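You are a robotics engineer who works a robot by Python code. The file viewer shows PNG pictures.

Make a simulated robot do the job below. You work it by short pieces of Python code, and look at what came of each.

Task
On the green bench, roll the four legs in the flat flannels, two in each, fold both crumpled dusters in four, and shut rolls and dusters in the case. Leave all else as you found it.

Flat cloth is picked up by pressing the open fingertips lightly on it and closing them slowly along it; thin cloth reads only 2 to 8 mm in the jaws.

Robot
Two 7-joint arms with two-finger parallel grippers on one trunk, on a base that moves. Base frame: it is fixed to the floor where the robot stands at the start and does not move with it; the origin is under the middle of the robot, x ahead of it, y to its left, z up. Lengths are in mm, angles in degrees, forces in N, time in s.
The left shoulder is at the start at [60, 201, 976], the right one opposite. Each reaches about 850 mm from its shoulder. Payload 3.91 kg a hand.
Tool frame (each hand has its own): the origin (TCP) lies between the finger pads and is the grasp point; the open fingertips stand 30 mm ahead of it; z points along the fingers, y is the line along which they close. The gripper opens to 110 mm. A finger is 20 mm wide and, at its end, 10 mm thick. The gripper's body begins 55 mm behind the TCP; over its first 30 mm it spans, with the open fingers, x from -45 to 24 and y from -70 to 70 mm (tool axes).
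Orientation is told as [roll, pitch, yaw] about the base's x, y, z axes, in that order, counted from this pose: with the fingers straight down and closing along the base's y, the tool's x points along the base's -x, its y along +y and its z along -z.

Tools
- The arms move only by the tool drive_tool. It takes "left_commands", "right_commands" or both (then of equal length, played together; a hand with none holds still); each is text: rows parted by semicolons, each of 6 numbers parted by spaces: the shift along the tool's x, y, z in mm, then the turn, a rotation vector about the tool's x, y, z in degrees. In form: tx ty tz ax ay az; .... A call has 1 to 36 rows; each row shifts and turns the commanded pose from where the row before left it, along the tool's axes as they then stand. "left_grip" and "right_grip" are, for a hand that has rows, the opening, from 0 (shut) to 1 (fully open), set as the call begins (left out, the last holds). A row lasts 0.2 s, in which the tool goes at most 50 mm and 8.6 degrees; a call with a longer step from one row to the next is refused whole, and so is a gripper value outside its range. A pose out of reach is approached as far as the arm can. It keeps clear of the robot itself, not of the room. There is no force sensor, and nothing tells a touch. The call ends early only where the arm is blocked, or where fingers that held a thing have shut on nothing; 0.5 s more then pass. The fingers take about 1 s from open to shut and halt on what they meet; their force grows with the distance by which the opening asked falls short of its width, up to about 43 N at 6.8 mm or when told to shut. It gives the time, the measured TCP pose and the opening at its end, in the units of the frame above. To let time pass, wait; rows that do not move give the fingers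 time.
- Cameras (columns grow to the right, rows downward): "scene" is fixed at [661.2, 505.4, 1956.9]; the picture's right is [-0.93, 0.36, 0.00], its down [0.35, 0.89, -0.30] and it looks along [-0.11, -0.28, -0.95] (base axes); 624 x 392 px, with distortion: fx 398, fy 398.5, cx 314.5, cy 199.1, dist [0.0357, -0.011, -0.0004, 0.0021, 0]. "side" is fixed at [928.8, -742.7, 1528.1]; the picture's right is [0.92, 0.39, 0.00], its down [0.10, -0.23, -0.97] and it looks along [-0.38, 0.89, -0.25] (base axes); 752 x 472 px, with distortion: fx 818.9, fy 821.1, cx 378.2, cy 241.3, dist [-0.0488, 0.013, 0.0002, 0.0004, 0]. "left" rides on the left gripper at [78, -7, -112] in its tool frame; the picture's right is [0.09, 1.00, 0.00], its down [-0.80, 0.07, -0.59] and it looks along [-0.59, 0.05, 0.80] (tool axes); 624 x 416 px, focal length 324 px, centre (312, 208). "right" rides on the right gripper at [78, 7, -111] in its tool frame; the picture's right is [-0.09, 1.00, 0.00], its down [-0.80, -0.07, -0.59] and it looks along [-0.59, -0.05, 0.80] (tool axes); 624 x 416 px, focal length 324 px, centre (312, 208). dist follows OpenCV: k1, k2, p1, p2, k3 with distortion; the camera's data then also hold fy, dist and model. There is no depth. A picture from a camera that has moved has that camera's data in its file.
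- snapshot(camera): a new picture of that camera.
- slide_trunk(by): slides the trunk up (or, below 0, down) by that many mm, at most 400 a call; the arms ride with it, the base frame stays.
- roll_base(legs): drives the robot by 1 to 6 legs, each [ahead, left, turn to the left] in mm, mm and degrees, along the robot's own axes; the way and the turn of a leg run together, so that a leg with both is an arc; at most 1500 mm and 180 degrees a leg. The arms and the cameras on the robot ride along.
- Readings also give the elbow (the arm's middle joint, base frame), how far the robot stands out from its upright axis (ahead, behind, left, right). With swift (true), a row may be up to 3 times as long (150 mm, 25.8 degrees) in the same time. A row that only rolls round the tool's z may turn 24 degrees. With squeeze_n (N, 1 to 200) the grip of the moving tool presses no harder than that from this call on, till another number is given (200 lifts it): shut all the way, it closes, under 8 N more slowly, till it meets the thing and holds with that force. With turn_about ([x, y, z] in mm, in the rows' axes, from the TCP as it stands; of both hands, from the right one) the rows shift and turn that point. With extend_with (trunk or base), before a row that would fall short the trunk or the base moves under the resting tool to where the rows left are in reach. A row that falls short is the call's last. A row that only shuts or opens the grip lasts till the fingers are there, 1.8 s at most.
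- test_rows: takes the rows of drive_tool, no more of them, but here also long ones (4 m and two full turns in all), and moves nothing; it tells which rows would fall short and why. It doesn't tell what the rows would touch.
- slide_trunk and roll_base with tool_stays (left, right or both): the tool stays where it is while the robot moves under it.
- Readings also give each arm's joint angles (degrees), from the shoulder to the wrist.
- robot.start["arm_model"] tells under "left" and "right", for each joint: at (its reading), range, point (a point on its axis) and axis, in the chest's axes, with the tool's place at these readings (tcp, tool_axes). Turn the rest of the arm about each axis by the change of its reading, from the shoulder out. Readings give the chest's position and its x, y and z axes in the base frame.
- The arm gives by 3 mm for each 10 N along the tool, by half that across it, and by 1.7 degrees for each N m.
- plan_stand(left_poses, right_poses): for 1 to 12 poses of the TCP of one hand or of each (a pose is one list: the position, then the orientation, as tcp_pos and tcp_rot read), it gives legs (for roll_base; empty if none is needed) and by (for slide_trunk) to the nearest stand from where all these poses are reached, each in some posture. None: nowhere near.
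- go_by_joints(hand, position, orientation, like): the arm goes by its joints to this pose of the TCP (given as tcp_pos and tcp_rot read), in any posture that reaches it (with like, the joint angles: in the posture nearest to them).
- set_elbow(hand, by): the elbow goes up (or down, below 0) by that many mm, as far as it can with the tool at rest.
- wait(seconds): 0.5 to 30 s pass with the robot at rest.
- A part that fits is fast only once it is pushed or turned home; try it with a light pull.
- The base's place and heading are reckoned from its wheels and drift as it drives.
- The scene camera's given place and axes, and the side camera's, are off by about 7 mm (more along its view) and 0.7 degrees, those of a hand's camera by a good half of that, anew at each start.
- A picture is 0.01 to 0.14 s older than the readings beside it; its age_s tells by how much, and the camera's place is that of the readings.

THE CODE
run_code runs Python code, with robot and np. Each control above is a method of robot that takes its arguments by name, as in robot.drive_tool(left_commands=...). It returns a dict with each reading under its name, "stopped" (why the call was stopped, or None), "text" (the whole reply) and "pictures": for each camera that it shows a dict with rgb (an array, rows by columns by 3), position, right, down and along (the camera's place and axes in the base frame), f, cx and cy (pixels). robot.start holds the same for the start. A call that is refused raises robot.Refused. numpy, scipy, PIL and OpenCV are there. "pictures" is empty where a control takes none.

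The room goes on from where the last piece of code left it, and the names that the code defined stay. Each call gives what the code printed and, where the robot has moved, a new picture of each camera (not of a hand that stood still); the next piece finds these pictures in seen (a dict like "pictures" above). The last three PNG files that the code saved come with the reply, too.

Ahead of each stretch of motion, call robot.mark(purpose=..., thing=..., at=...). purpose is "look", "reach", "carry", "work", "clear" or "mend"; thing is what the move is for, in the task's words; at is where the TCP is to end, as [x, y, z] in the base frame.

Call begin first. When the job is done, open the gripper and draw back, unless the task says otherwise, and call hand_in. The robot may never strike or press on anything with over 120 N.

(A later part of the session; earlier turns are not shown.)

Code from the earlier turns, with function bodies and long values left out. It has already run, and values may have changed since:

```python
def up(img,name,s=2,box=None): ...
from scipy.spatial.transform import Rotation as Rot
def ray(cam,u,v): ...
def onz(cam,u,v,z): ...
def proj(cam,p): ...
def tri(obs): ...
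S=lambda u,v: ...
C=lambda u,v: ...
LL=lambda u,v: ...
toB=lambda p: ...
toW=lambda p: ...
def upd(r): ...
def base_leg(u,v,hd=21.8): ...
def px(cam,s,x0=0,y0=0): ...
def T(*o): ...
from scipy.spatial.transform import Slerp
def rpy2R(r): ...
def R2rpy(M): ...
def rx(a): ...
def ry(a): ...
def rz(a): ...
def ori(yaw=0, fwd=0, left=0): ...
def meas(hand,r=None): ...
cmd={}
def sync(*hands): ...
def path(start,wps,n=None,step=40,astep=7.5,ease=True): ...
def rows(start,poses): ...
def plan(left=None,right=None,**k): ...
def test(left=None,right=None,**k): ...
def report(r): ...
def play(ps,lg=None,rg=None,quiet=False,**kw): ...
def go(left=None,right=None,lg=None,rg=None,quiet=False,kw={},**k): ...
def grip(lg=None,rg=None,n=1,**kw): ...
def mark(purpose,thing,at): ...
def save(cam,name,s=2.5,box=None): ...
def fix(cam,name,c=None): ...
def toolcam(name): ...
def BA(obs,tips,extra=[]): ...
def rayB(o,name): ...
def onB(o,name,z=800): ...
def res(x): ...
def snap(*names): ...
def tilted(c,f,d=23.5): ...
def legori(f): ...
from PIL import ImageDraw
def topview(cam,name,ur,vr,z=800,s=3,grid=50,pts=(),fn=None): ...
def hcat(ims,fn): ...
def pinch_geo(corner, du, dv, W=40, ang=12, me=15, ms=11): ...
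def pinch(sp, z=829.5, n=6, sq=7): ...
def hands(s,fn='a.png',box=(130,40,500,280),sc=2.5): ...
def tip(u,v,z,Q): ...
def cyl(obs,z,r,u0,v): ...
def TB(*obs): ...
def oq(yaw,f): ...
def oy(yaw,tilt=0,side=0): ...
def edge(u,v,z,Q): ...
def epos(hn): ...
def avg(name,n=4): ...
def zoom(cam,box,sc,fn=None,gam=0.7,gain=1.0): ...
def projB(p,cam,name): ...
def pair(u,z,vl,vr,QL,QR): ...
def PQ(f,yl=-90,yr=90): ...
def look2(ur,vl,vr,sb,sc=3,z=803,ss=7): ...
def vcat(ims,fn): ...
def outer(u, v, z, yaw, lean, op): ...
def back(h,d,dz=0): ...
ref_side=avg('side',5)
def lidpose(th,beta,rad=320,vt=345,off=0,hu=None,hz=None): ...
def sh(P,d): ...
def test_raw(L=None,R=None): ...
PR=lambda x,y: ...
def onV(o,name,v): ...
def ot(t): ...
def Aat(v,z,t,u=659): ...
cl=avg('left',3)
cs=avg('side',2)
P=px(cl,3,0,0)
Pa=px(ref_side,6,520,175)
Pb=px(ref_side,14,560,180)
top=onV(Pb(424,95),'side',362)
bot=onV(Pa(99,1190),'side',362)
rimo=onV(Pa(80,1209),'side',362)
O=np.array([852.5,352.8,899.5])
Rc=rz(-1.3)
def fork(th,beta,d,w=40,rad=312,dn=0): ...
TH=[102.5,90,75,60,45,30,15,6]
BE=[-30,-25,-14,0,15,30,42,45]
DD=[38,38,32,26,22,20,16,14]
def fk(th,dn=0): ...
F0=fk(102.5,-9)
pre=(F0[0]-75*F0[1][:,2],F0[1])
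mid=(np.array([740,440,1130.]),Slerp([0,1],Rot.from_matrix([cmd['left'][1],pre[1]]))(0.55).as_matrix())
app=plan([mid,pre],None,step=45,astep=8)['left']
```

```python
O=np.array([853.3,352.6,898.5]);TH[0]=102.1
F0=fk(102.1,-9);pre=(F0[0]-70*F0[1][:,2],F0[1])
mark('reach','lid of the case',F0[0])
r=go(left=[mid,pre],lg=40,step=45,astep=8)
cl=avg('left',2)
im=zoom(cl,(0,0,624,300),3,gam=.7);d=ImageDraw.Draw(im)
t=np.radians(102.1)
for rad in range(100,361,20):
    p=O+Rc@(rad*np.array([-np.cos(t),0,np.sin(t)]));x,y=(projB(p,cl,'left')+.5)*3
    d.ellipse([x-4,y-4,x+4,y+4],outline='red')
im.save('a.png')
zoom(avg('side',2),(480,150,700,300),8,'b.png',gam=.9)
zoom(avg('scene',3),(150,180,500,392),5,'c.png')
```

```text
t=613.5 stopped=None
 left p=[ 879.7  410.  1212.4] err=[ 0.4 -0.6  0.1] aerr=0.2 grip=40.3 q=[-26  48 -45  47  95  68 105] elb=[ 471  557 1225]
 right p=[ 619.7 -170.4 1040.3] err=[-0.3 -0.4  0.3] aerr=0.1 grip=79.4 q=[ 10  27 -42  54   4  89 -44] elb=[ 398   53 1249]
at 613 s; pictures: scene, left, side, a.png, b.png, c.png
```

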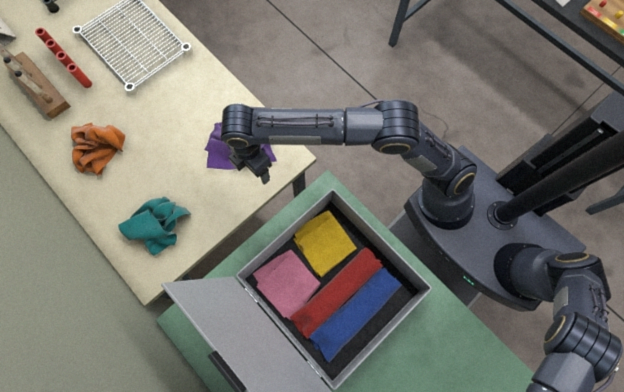

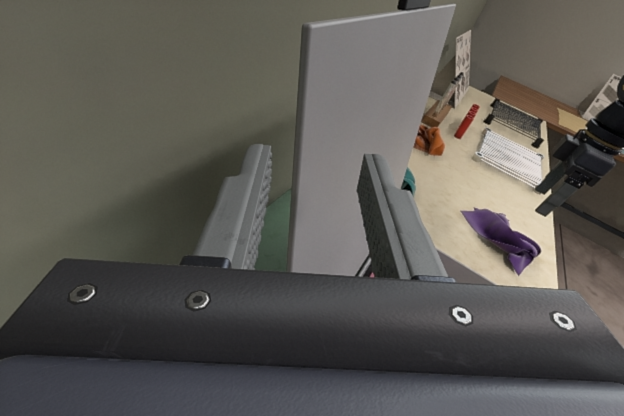

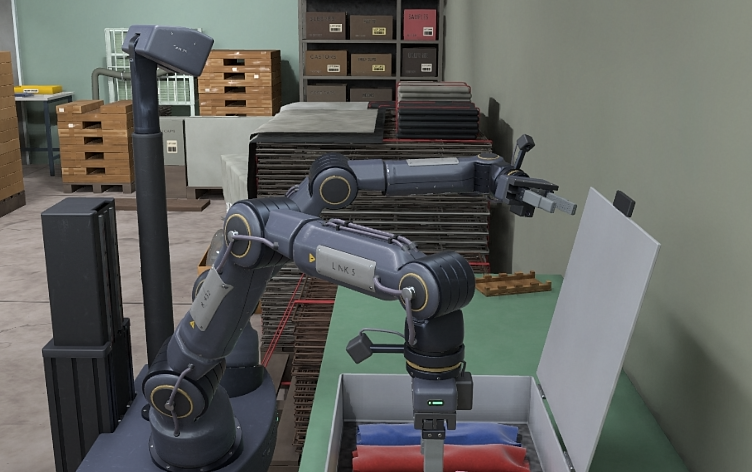

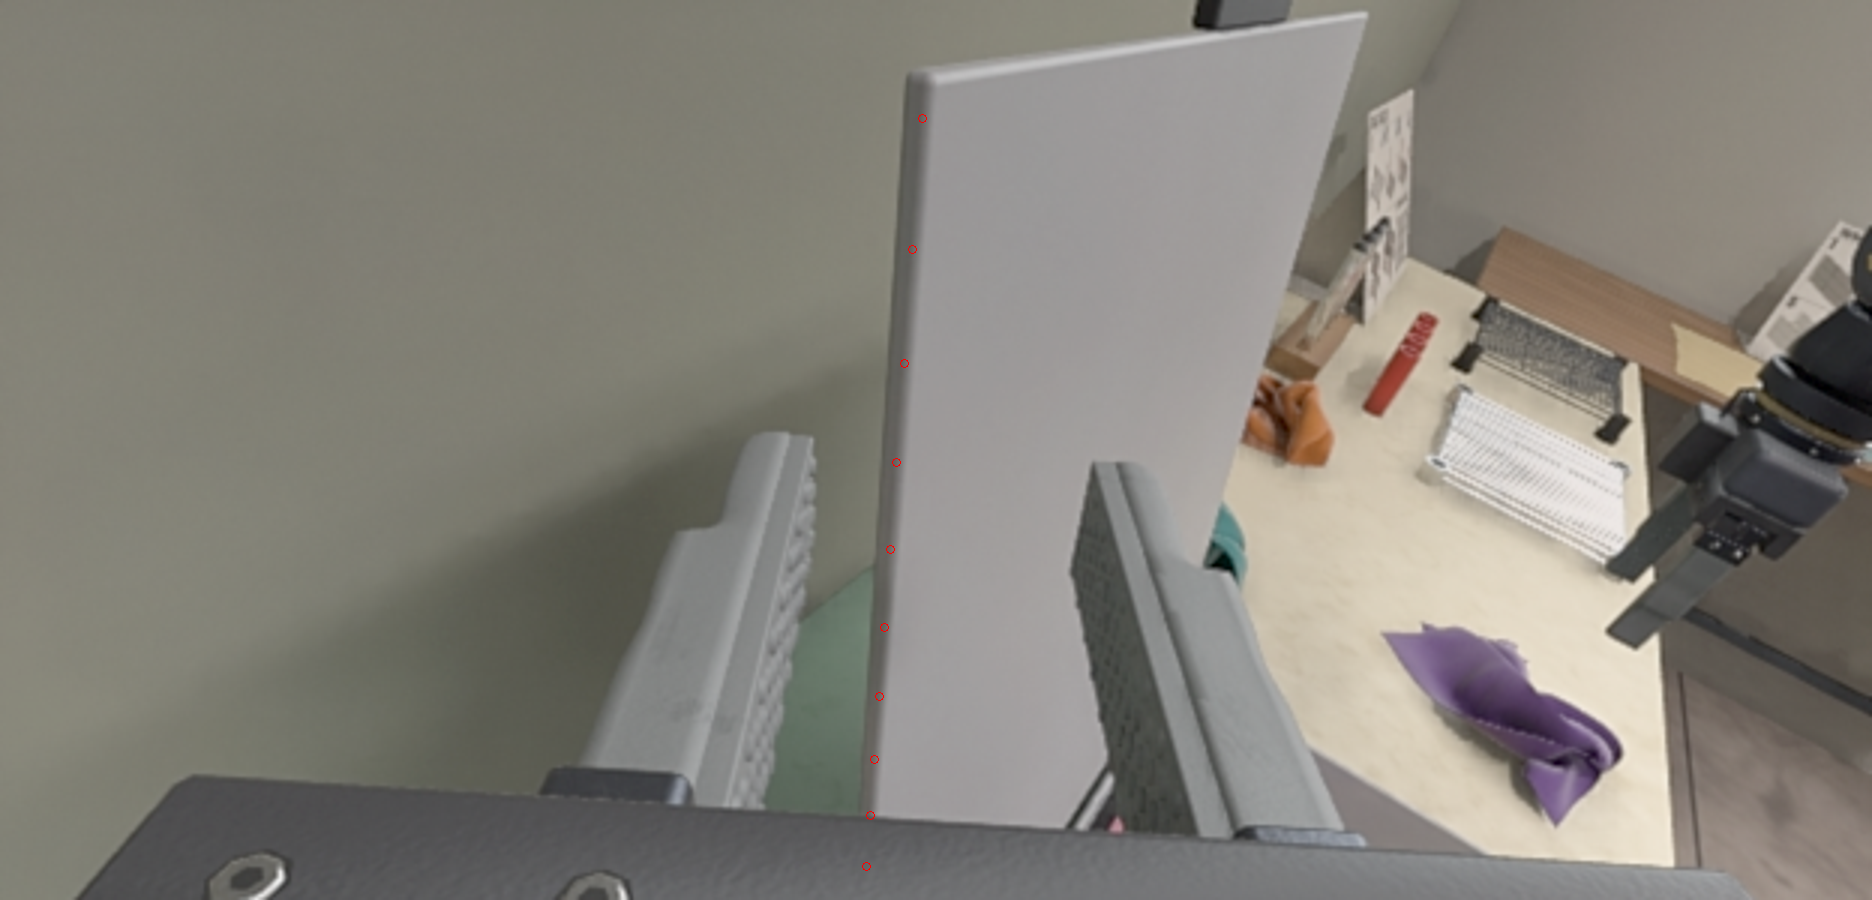

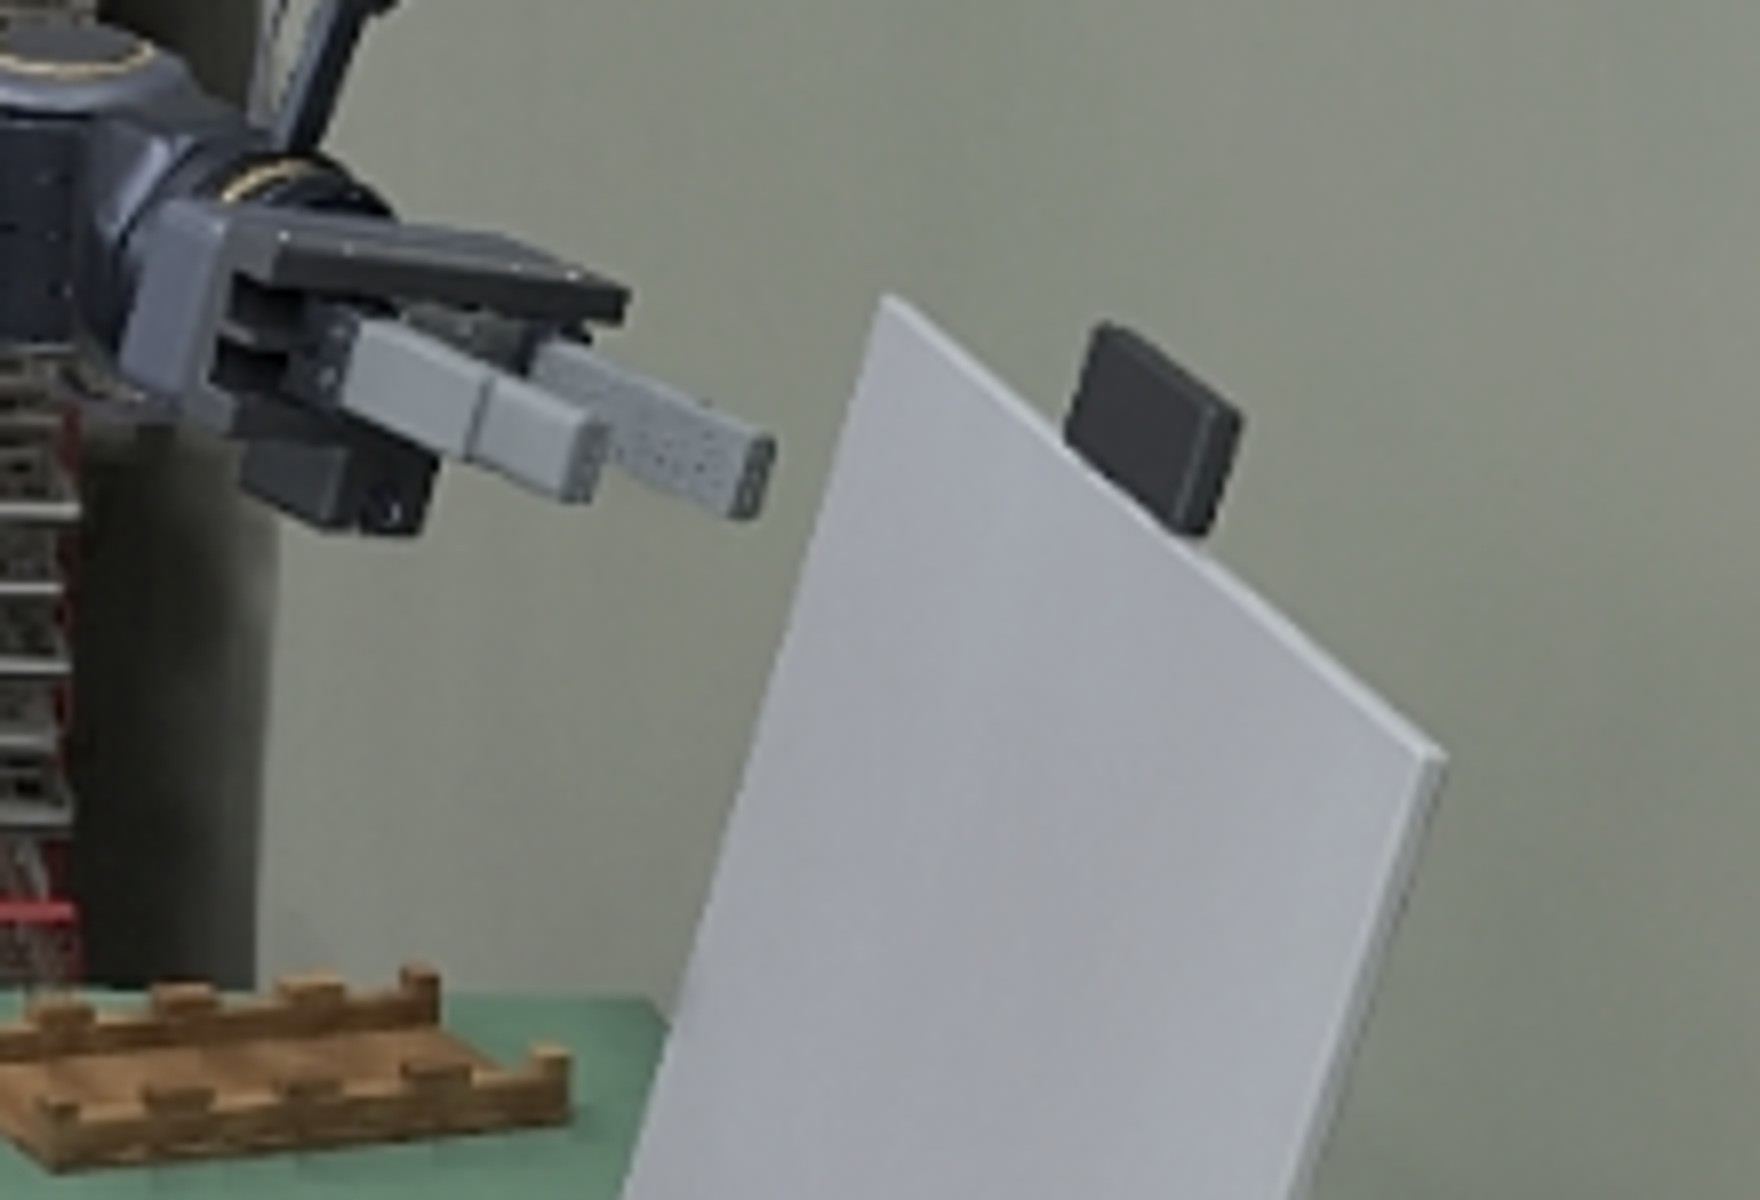

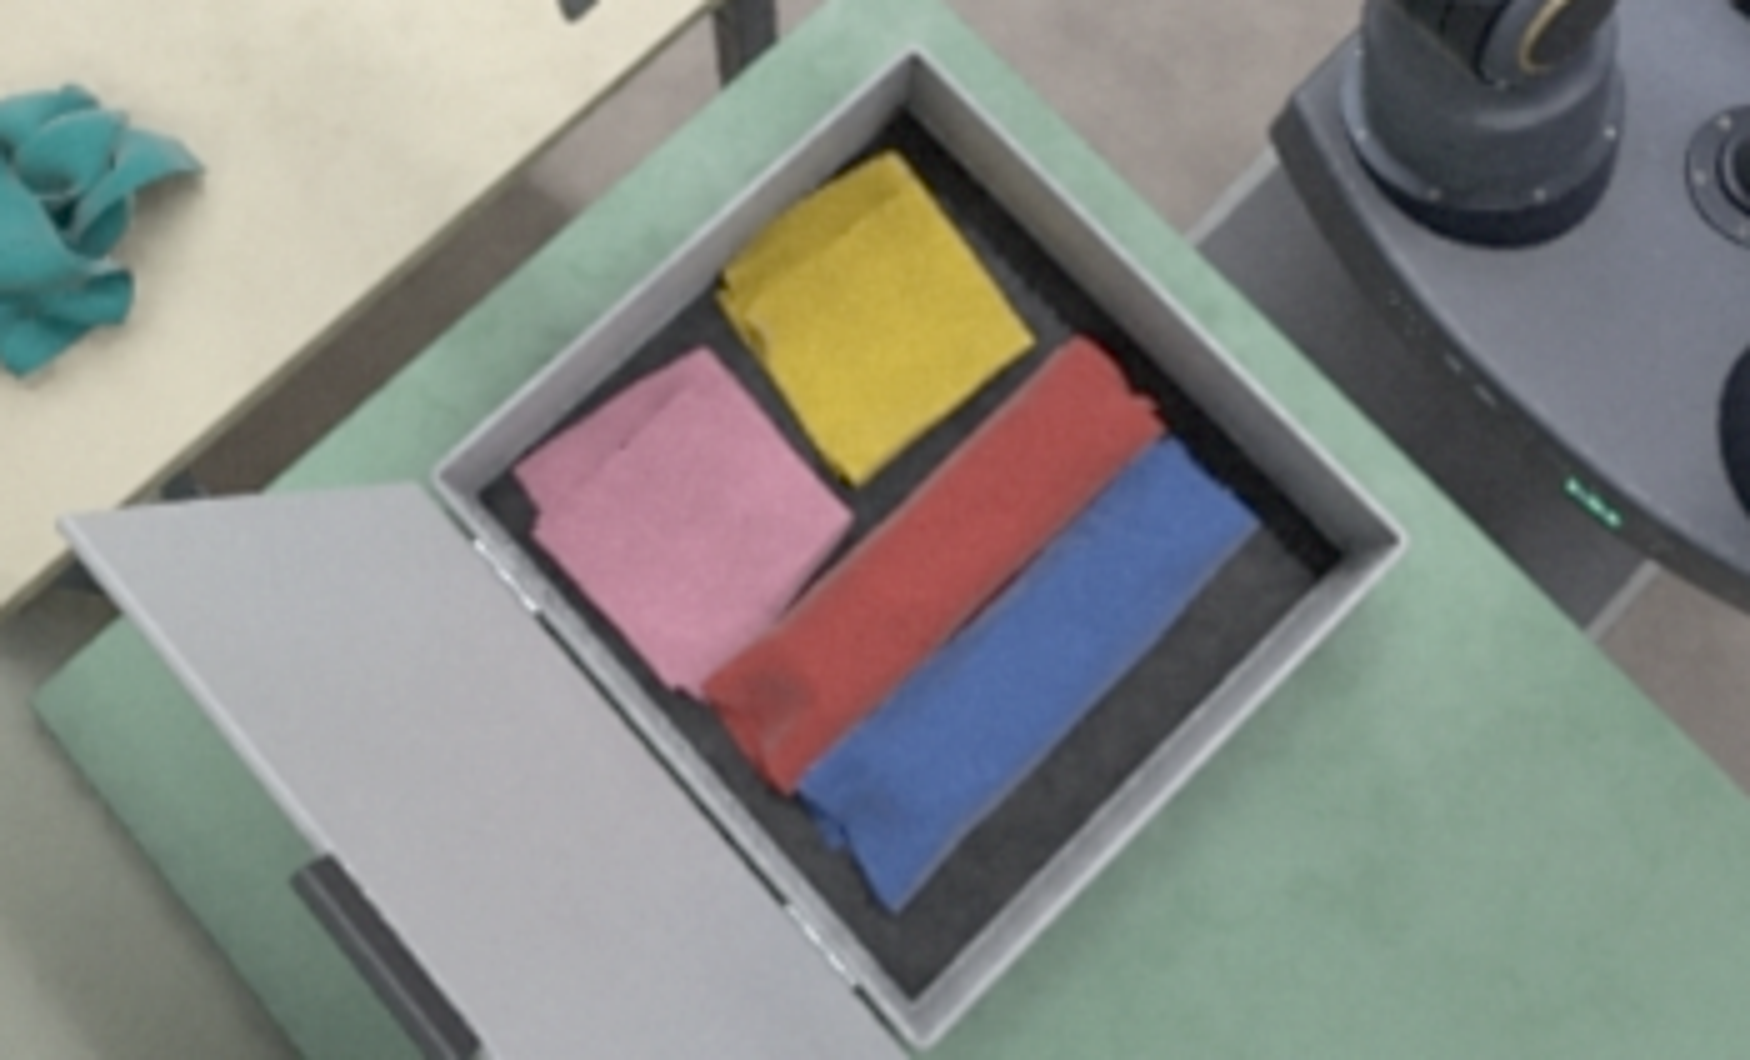

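```python
r=go(left=[F0],step=25,quiet=True)
mark('work','lid of the case',fk(4)[0])
W=[fk(t,np.interp(t,[70,85],[0,-9])) for t in (98,92,86,80,74,68,62)]
r=go(left=W,step=18,astep=5)
cl=avg('left',2);zoom(cl,(100,0,524,300),4,'a.png',gam=.7)
zoom(avg('side',2),(380,130,680,420),5,'b.png',gam=.9)
```

```text
t=618.5 stopped=None
 left p=[ 723.6  359.5 1182.8] err=[-0.1  0.1 -0.1] aerr=0.3 grip=40.6 q=[-34  39 -40  74  95  90  46] elb=[ 419  563 1264]
 right p=[ 619.8 -170.3 1040.4] err=[-0.2 -0.3  0.4] aerr=0.1 grip=79.4 q=[ 10  27 -42  54   4  90 -44] elb=[ 398   53 1248]
at 619 s; pictures: scene, left, side, a.png, b.png
```

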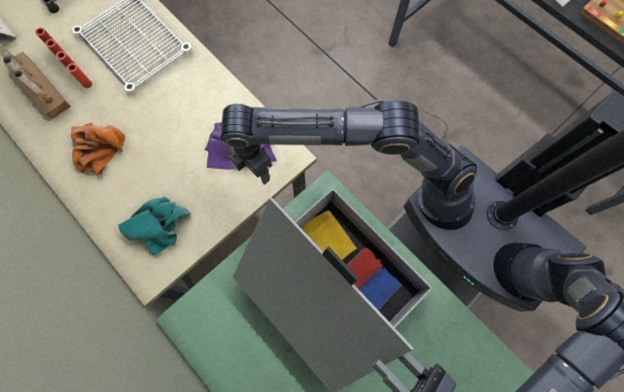

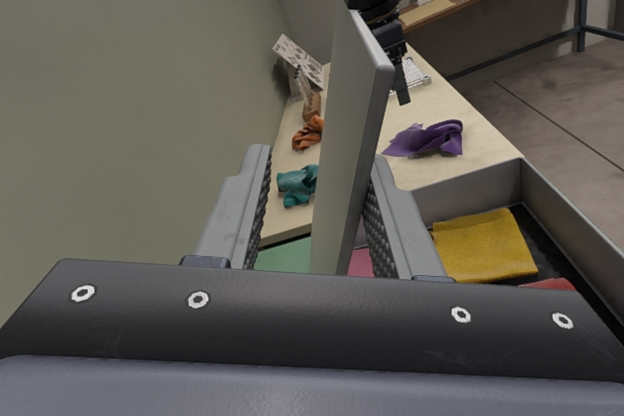

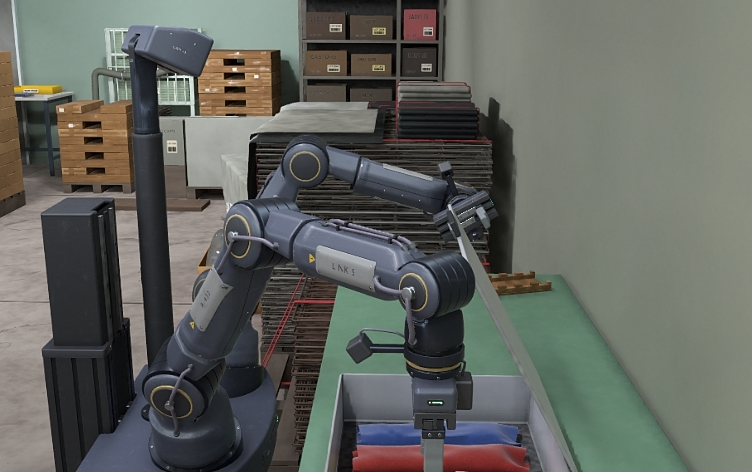

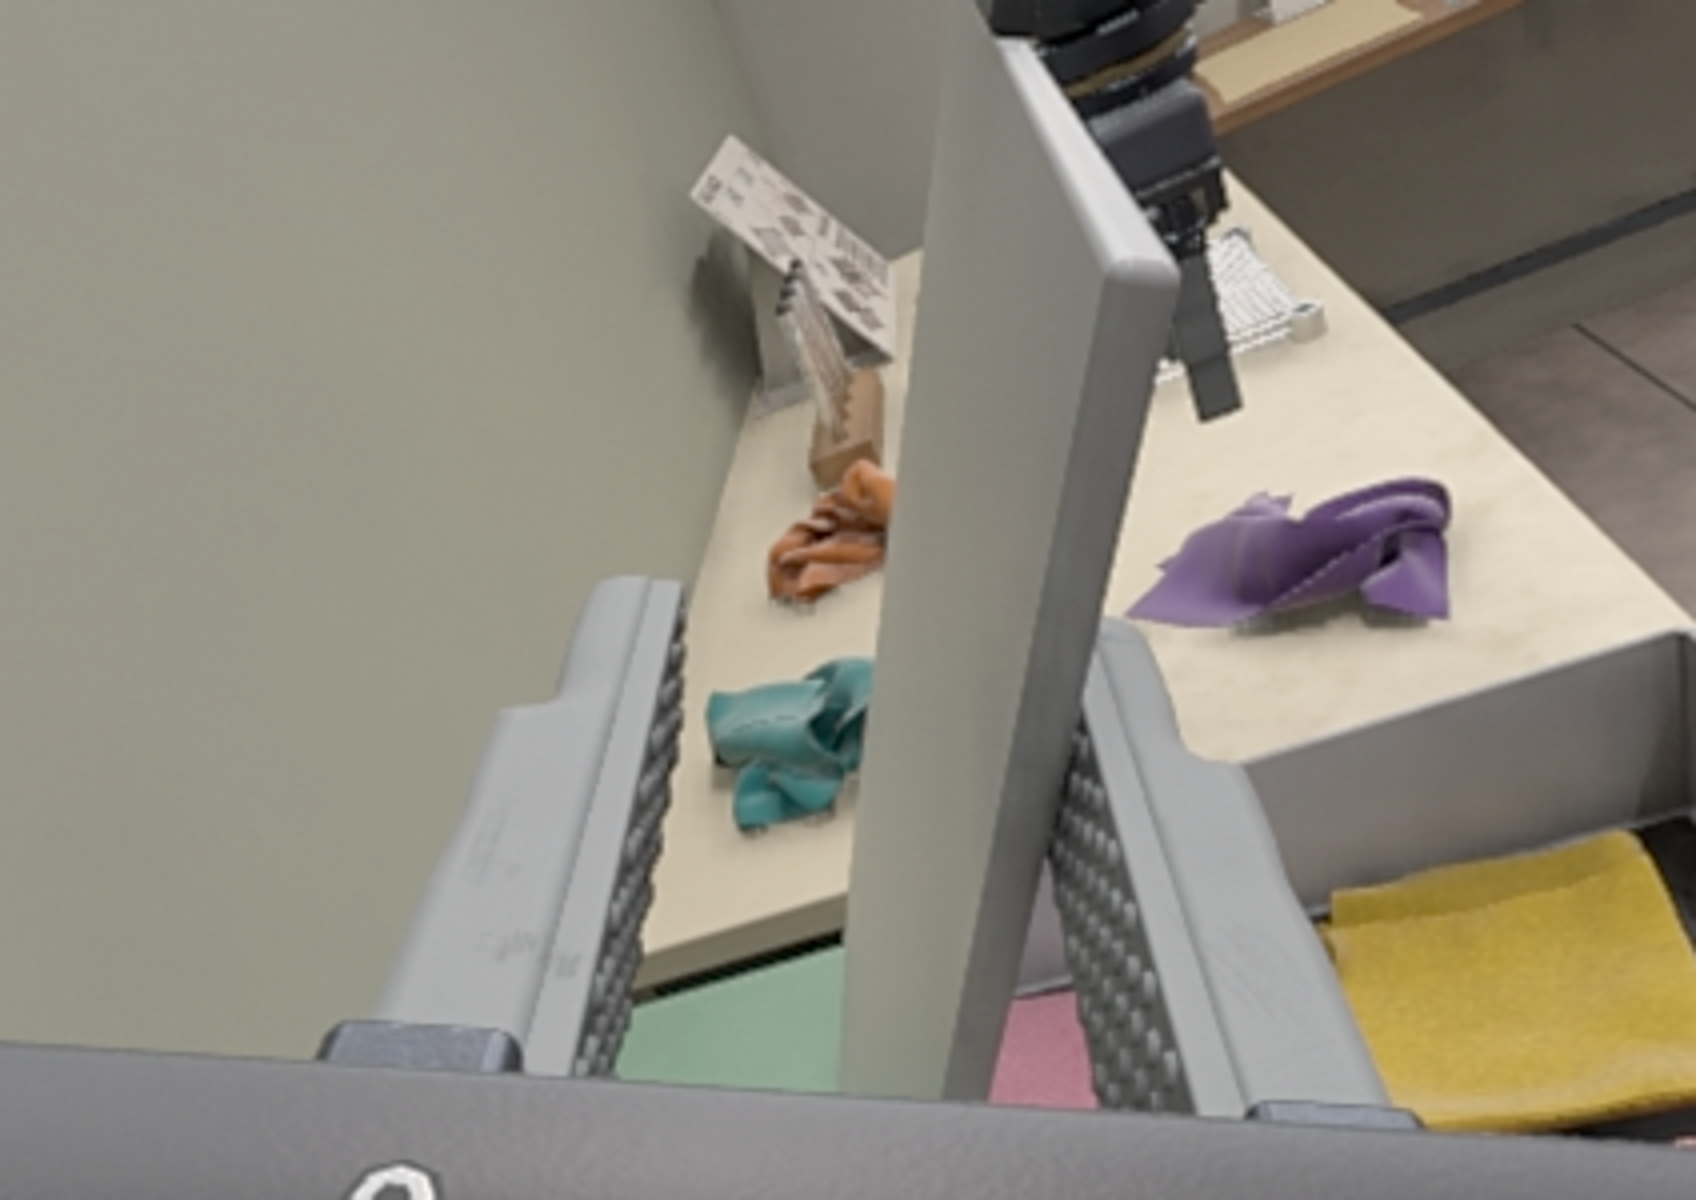

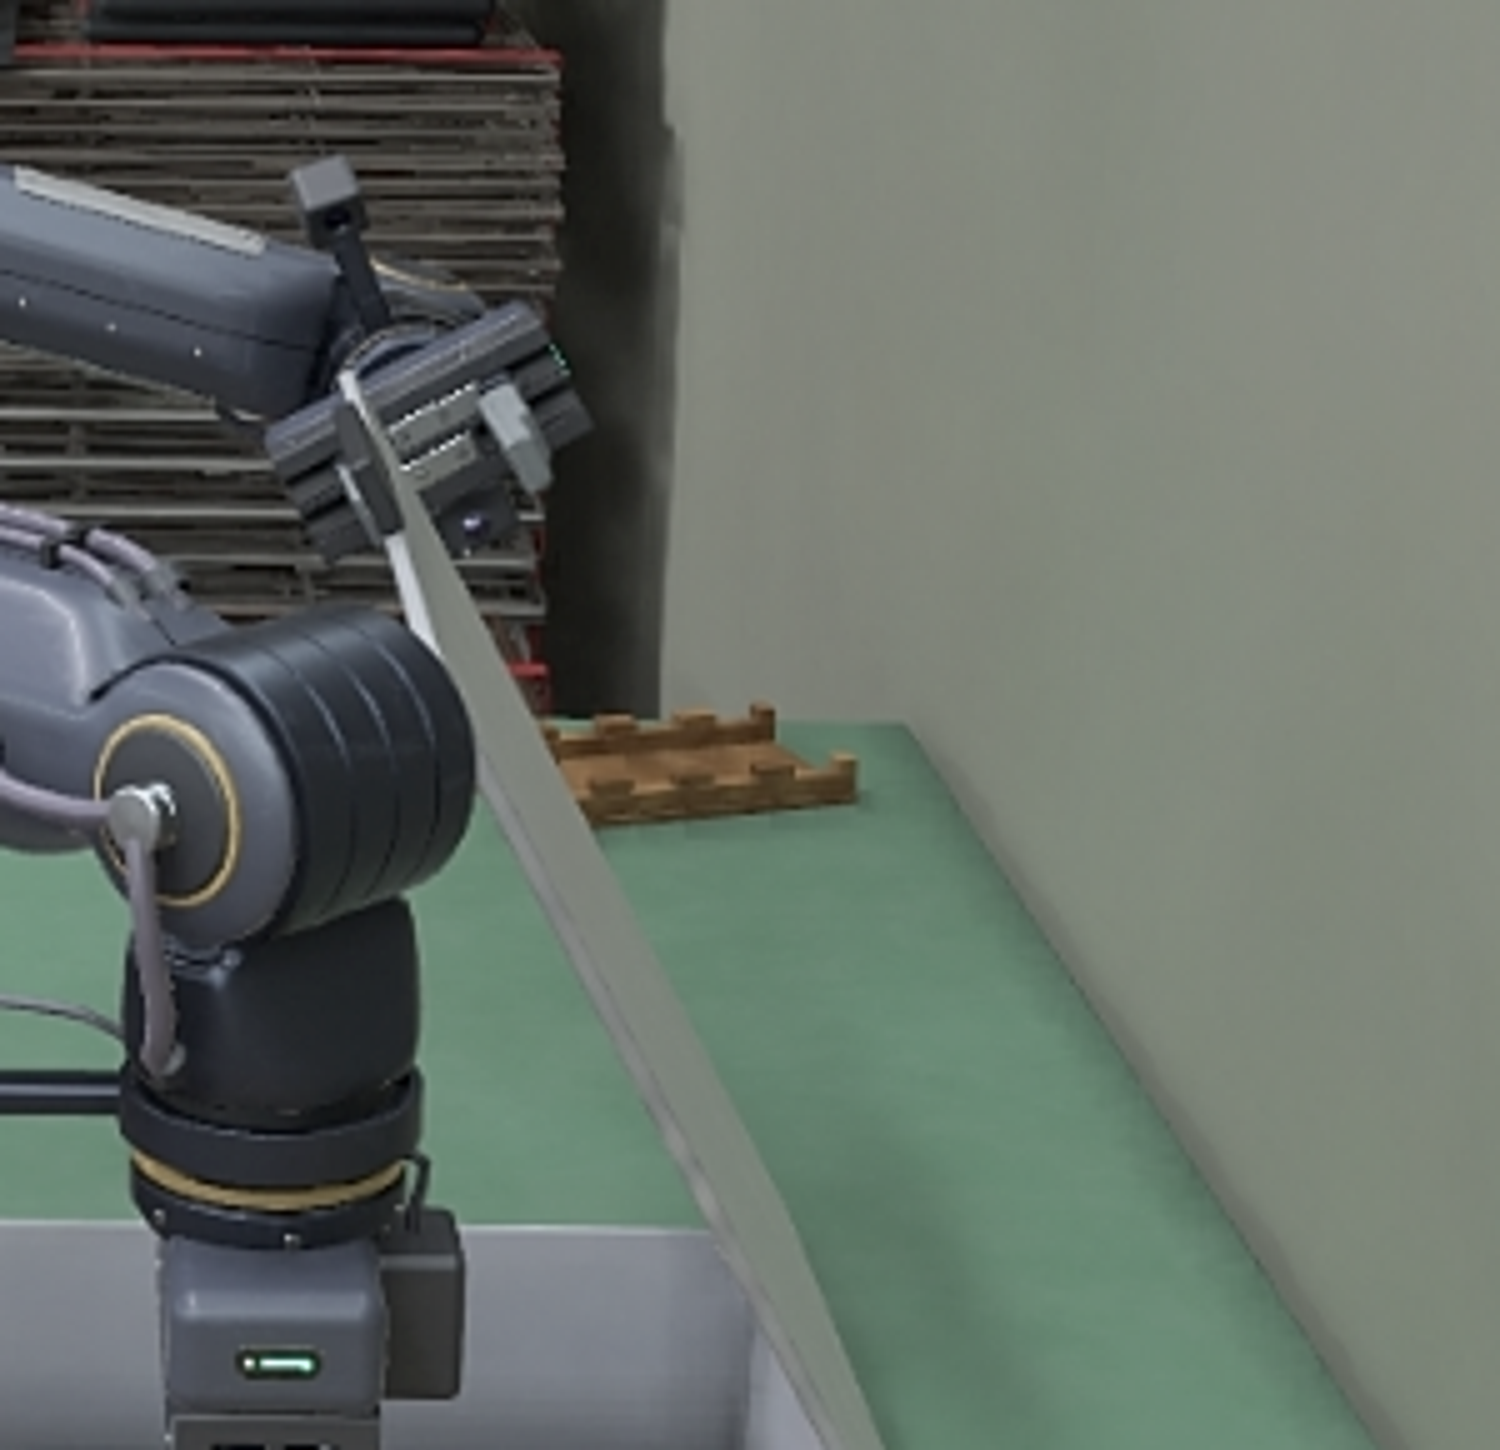

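```python
p,Q=cmd['left']
for s_ in (0,10,20,27,35):
    q=p+(30-s_)*Q[:,2]+20*Q[:,1]+10*Q[:,0]
    print(s_,(projB(q,cl,'left')-[100,0]+.5)*4)
W=[fk(t) for t in (56,50,44,38,32,26,20,15,11,8)]
print(test(W,None,step=20,astep=6)[:200])
```

```text
0 [1041.3  624.6]
10 [1052.1  669.7]
20 [1064.3  720.4]
27 [1073.8  759.9]
35 [1085.8  809.8]
every row is in reach
at 619 s; pictures: scene, side
```

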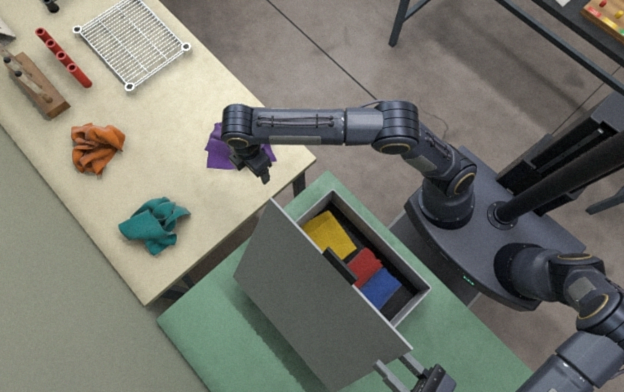

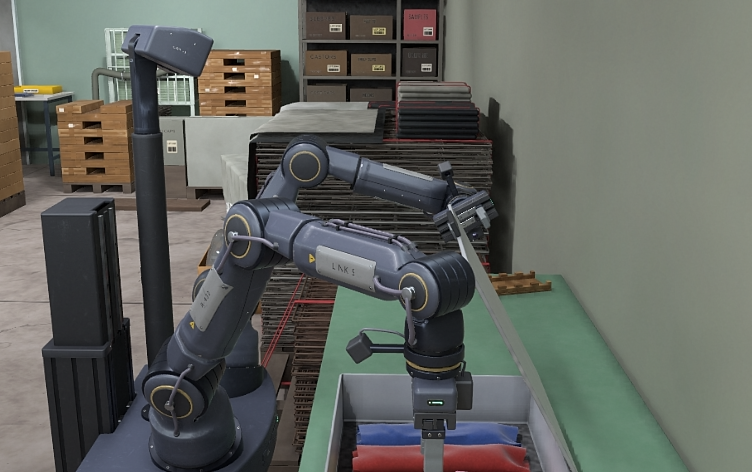

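```python
r=go(left=W,step=20,astep=6)
cl=avg('left',3)
im=zoom(cl,(150,0,574,300),4,gam=.7);d=ImageDraw.Draw(im)
for th,col in ((8,'red'),(0,'cyan')):
    t=np.radians(th)
    for rad in range(200,361,20):
        p=O+Rc@(rad*np.array([-np.cos(t),0,np.sin(t)]));x,y=(projB(p,cl,'left')-[150,0]+.5)*4
        d.ellipse([x-4,y-4,x+4,y+4],outline=col)
im.save('a.png')
zoom(avg('side',2),(280,280,600,472),5,'b.png',gam=.9)
```

```text
t=622.2 stopped=None
 left p=[548.1 353.4 962. ] err=[ 0.9  0.9 -0.9] aerr=0.2 grip=40.6 q=[-59  30 -48 113  58  63 -18] elb=[ 332  549 1301]
 right p=[ 619.9 -170.4 1040.2] err=[-0.1 -0.4  0.2] aerr=0.1 grip=79.4 q=[ 10  27 -42  54   4  89 -44] elb=[ 399   54 1249]
at 622 s; pictures: scene, left, side, a.png, b.png
```

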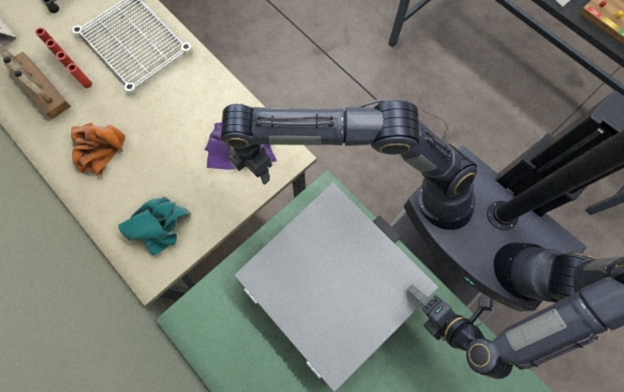

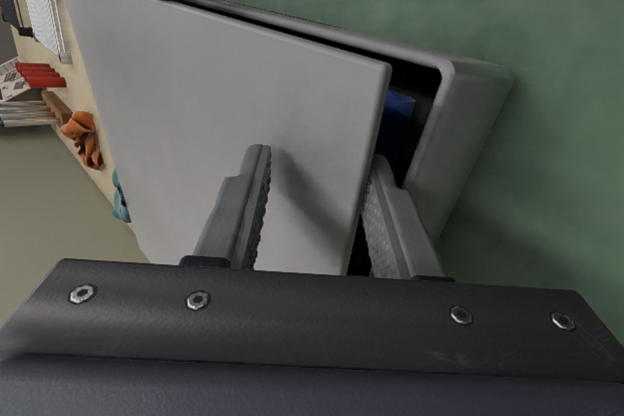

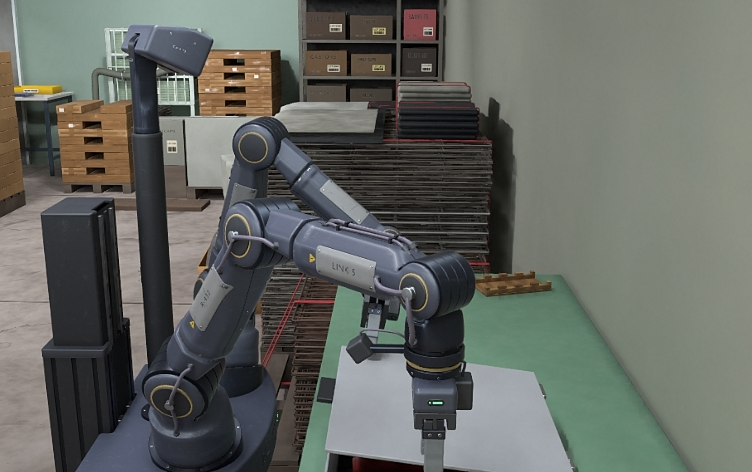

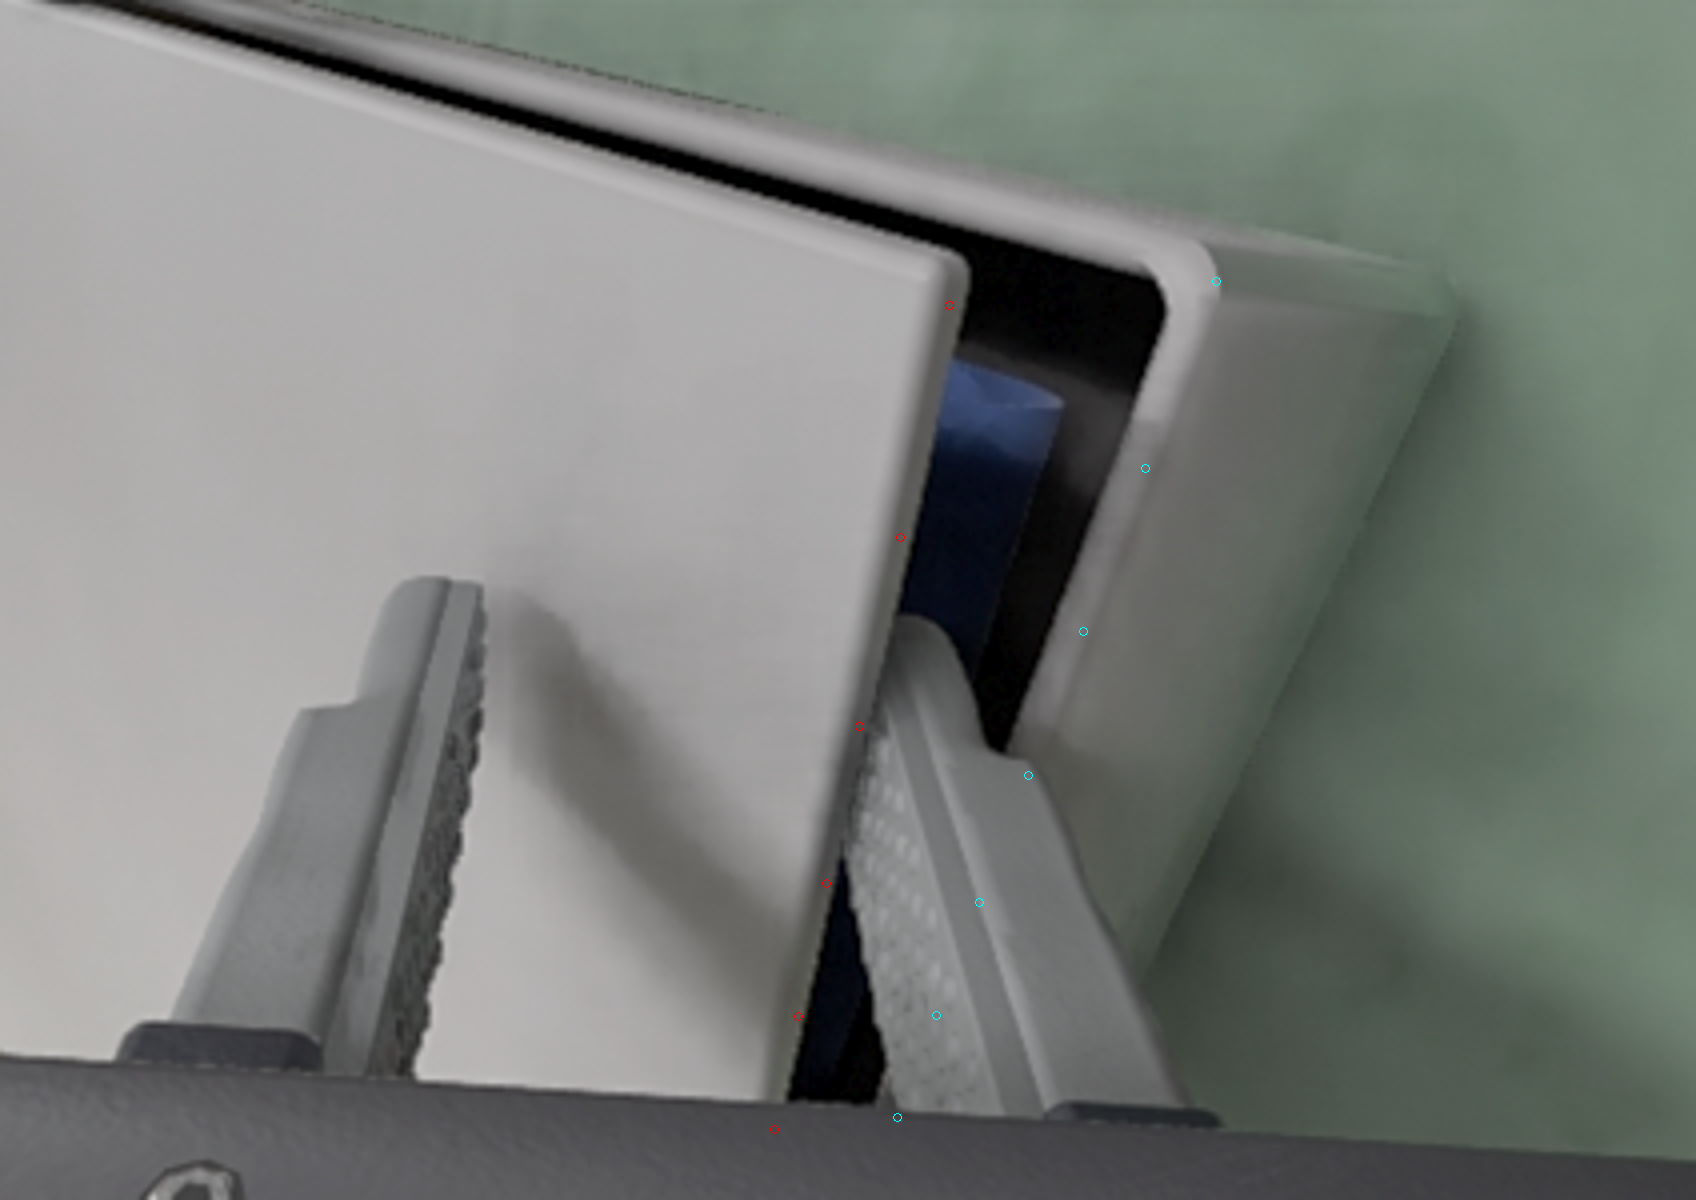

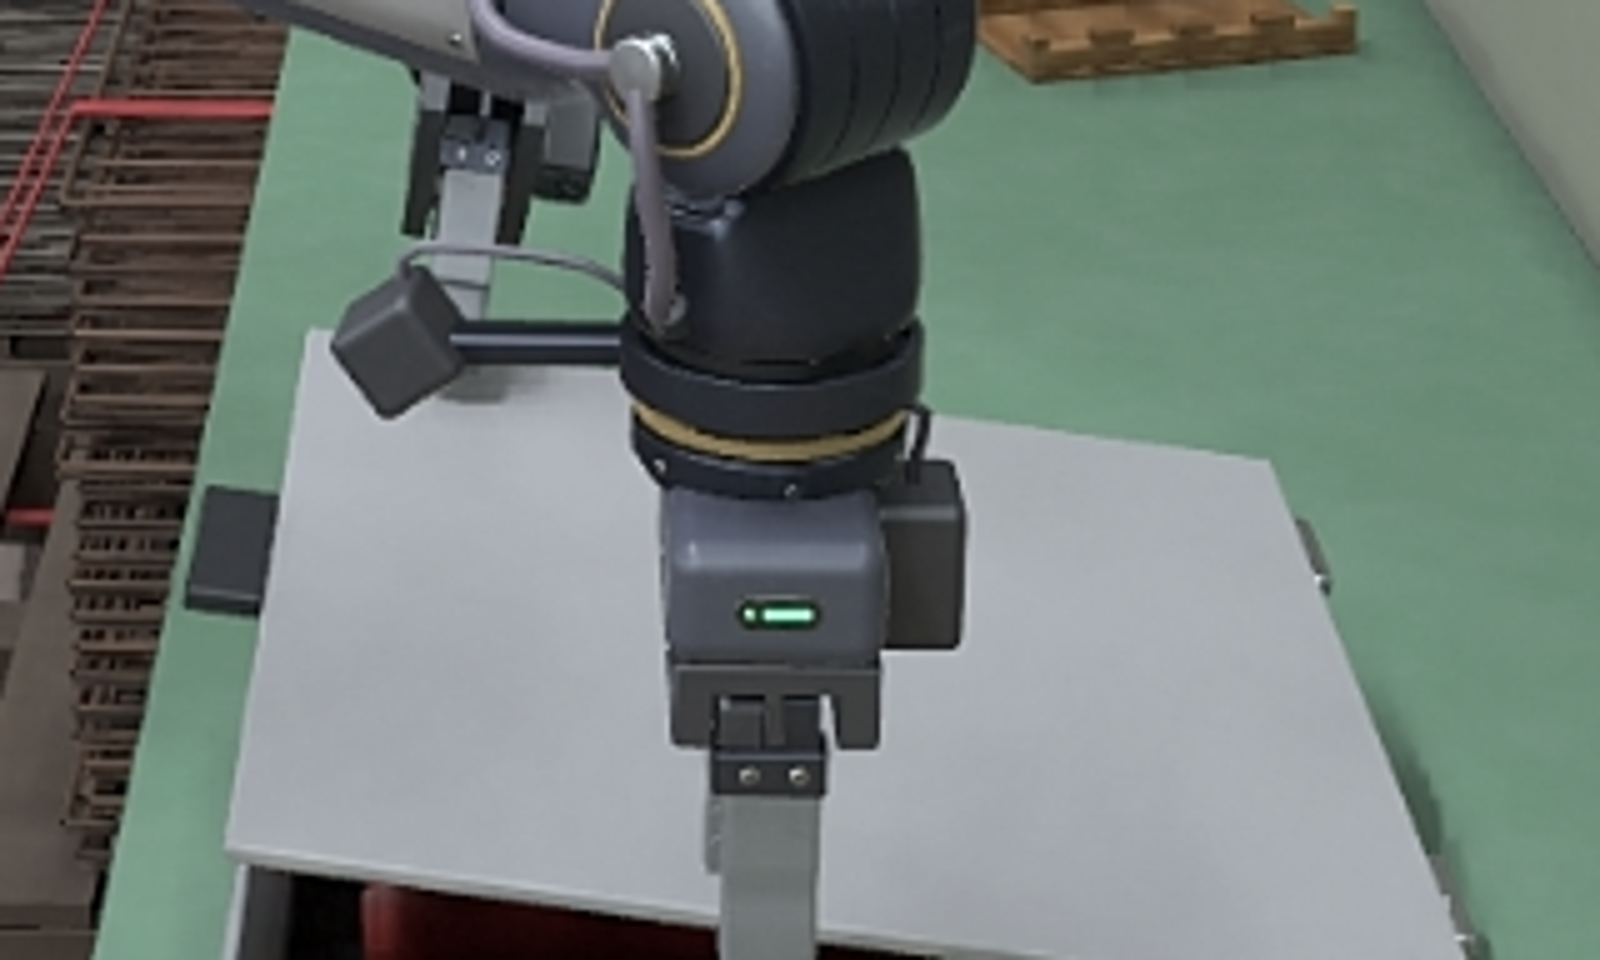

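```python
def kp(d,h): return fork(0,45,d,dn=h+max(d,0))
W=[fork(5.2,45,13),kp(8,10),kp(3.5,6.5),kp(-1,4.5),kp(-8,4.5)]
for w_ in W: print(w_[0])
r=go(left=W,step=4.5,astep=2)
cl=avg('left',3)
im=zoom(cl,(150,0,574,300),4,gam=.7);d=ImageDraw.Draw(im)
for rad in range(200,361,20):
    p=O+Rc@(rad*np.array([-1,0,0]));x,y=(projB(p,cl,'left')-[150,0]+.5)*4
    d.ellipse([x-4,y-4,x+4,y+4],outline='cyan')
im.save('a.png')
zoom(avg('side',2),(280,280,600,472),5,'b.png',gam=.9)
```

```text
[544.6 353.7 949. ]
[541.4 358.7 943.9]
[541.5 363.2 940.4]
[541.6 367.7 938.4]
[541.7 374.7 938.4]
t=624.6 stopped=None
 left p=[542.2 374.1 938. ] err=[ 0.5 -0.6 -0.4] aerr=0.2 grip=40.3 q=[-58  28 -49 120  60  55 -31] elb=[ 326  561 1303]
 right p=[ 619.9 -170.5 1040.2] err=[-0.1 -0.5  0.2] aerr=0.1 grip=79.4 q=[ 10  27 -42  54   4  89 -44] elb=[ 399   54 1249]
at 625 s; pictures: scene, left, side, a.png, b.png
```

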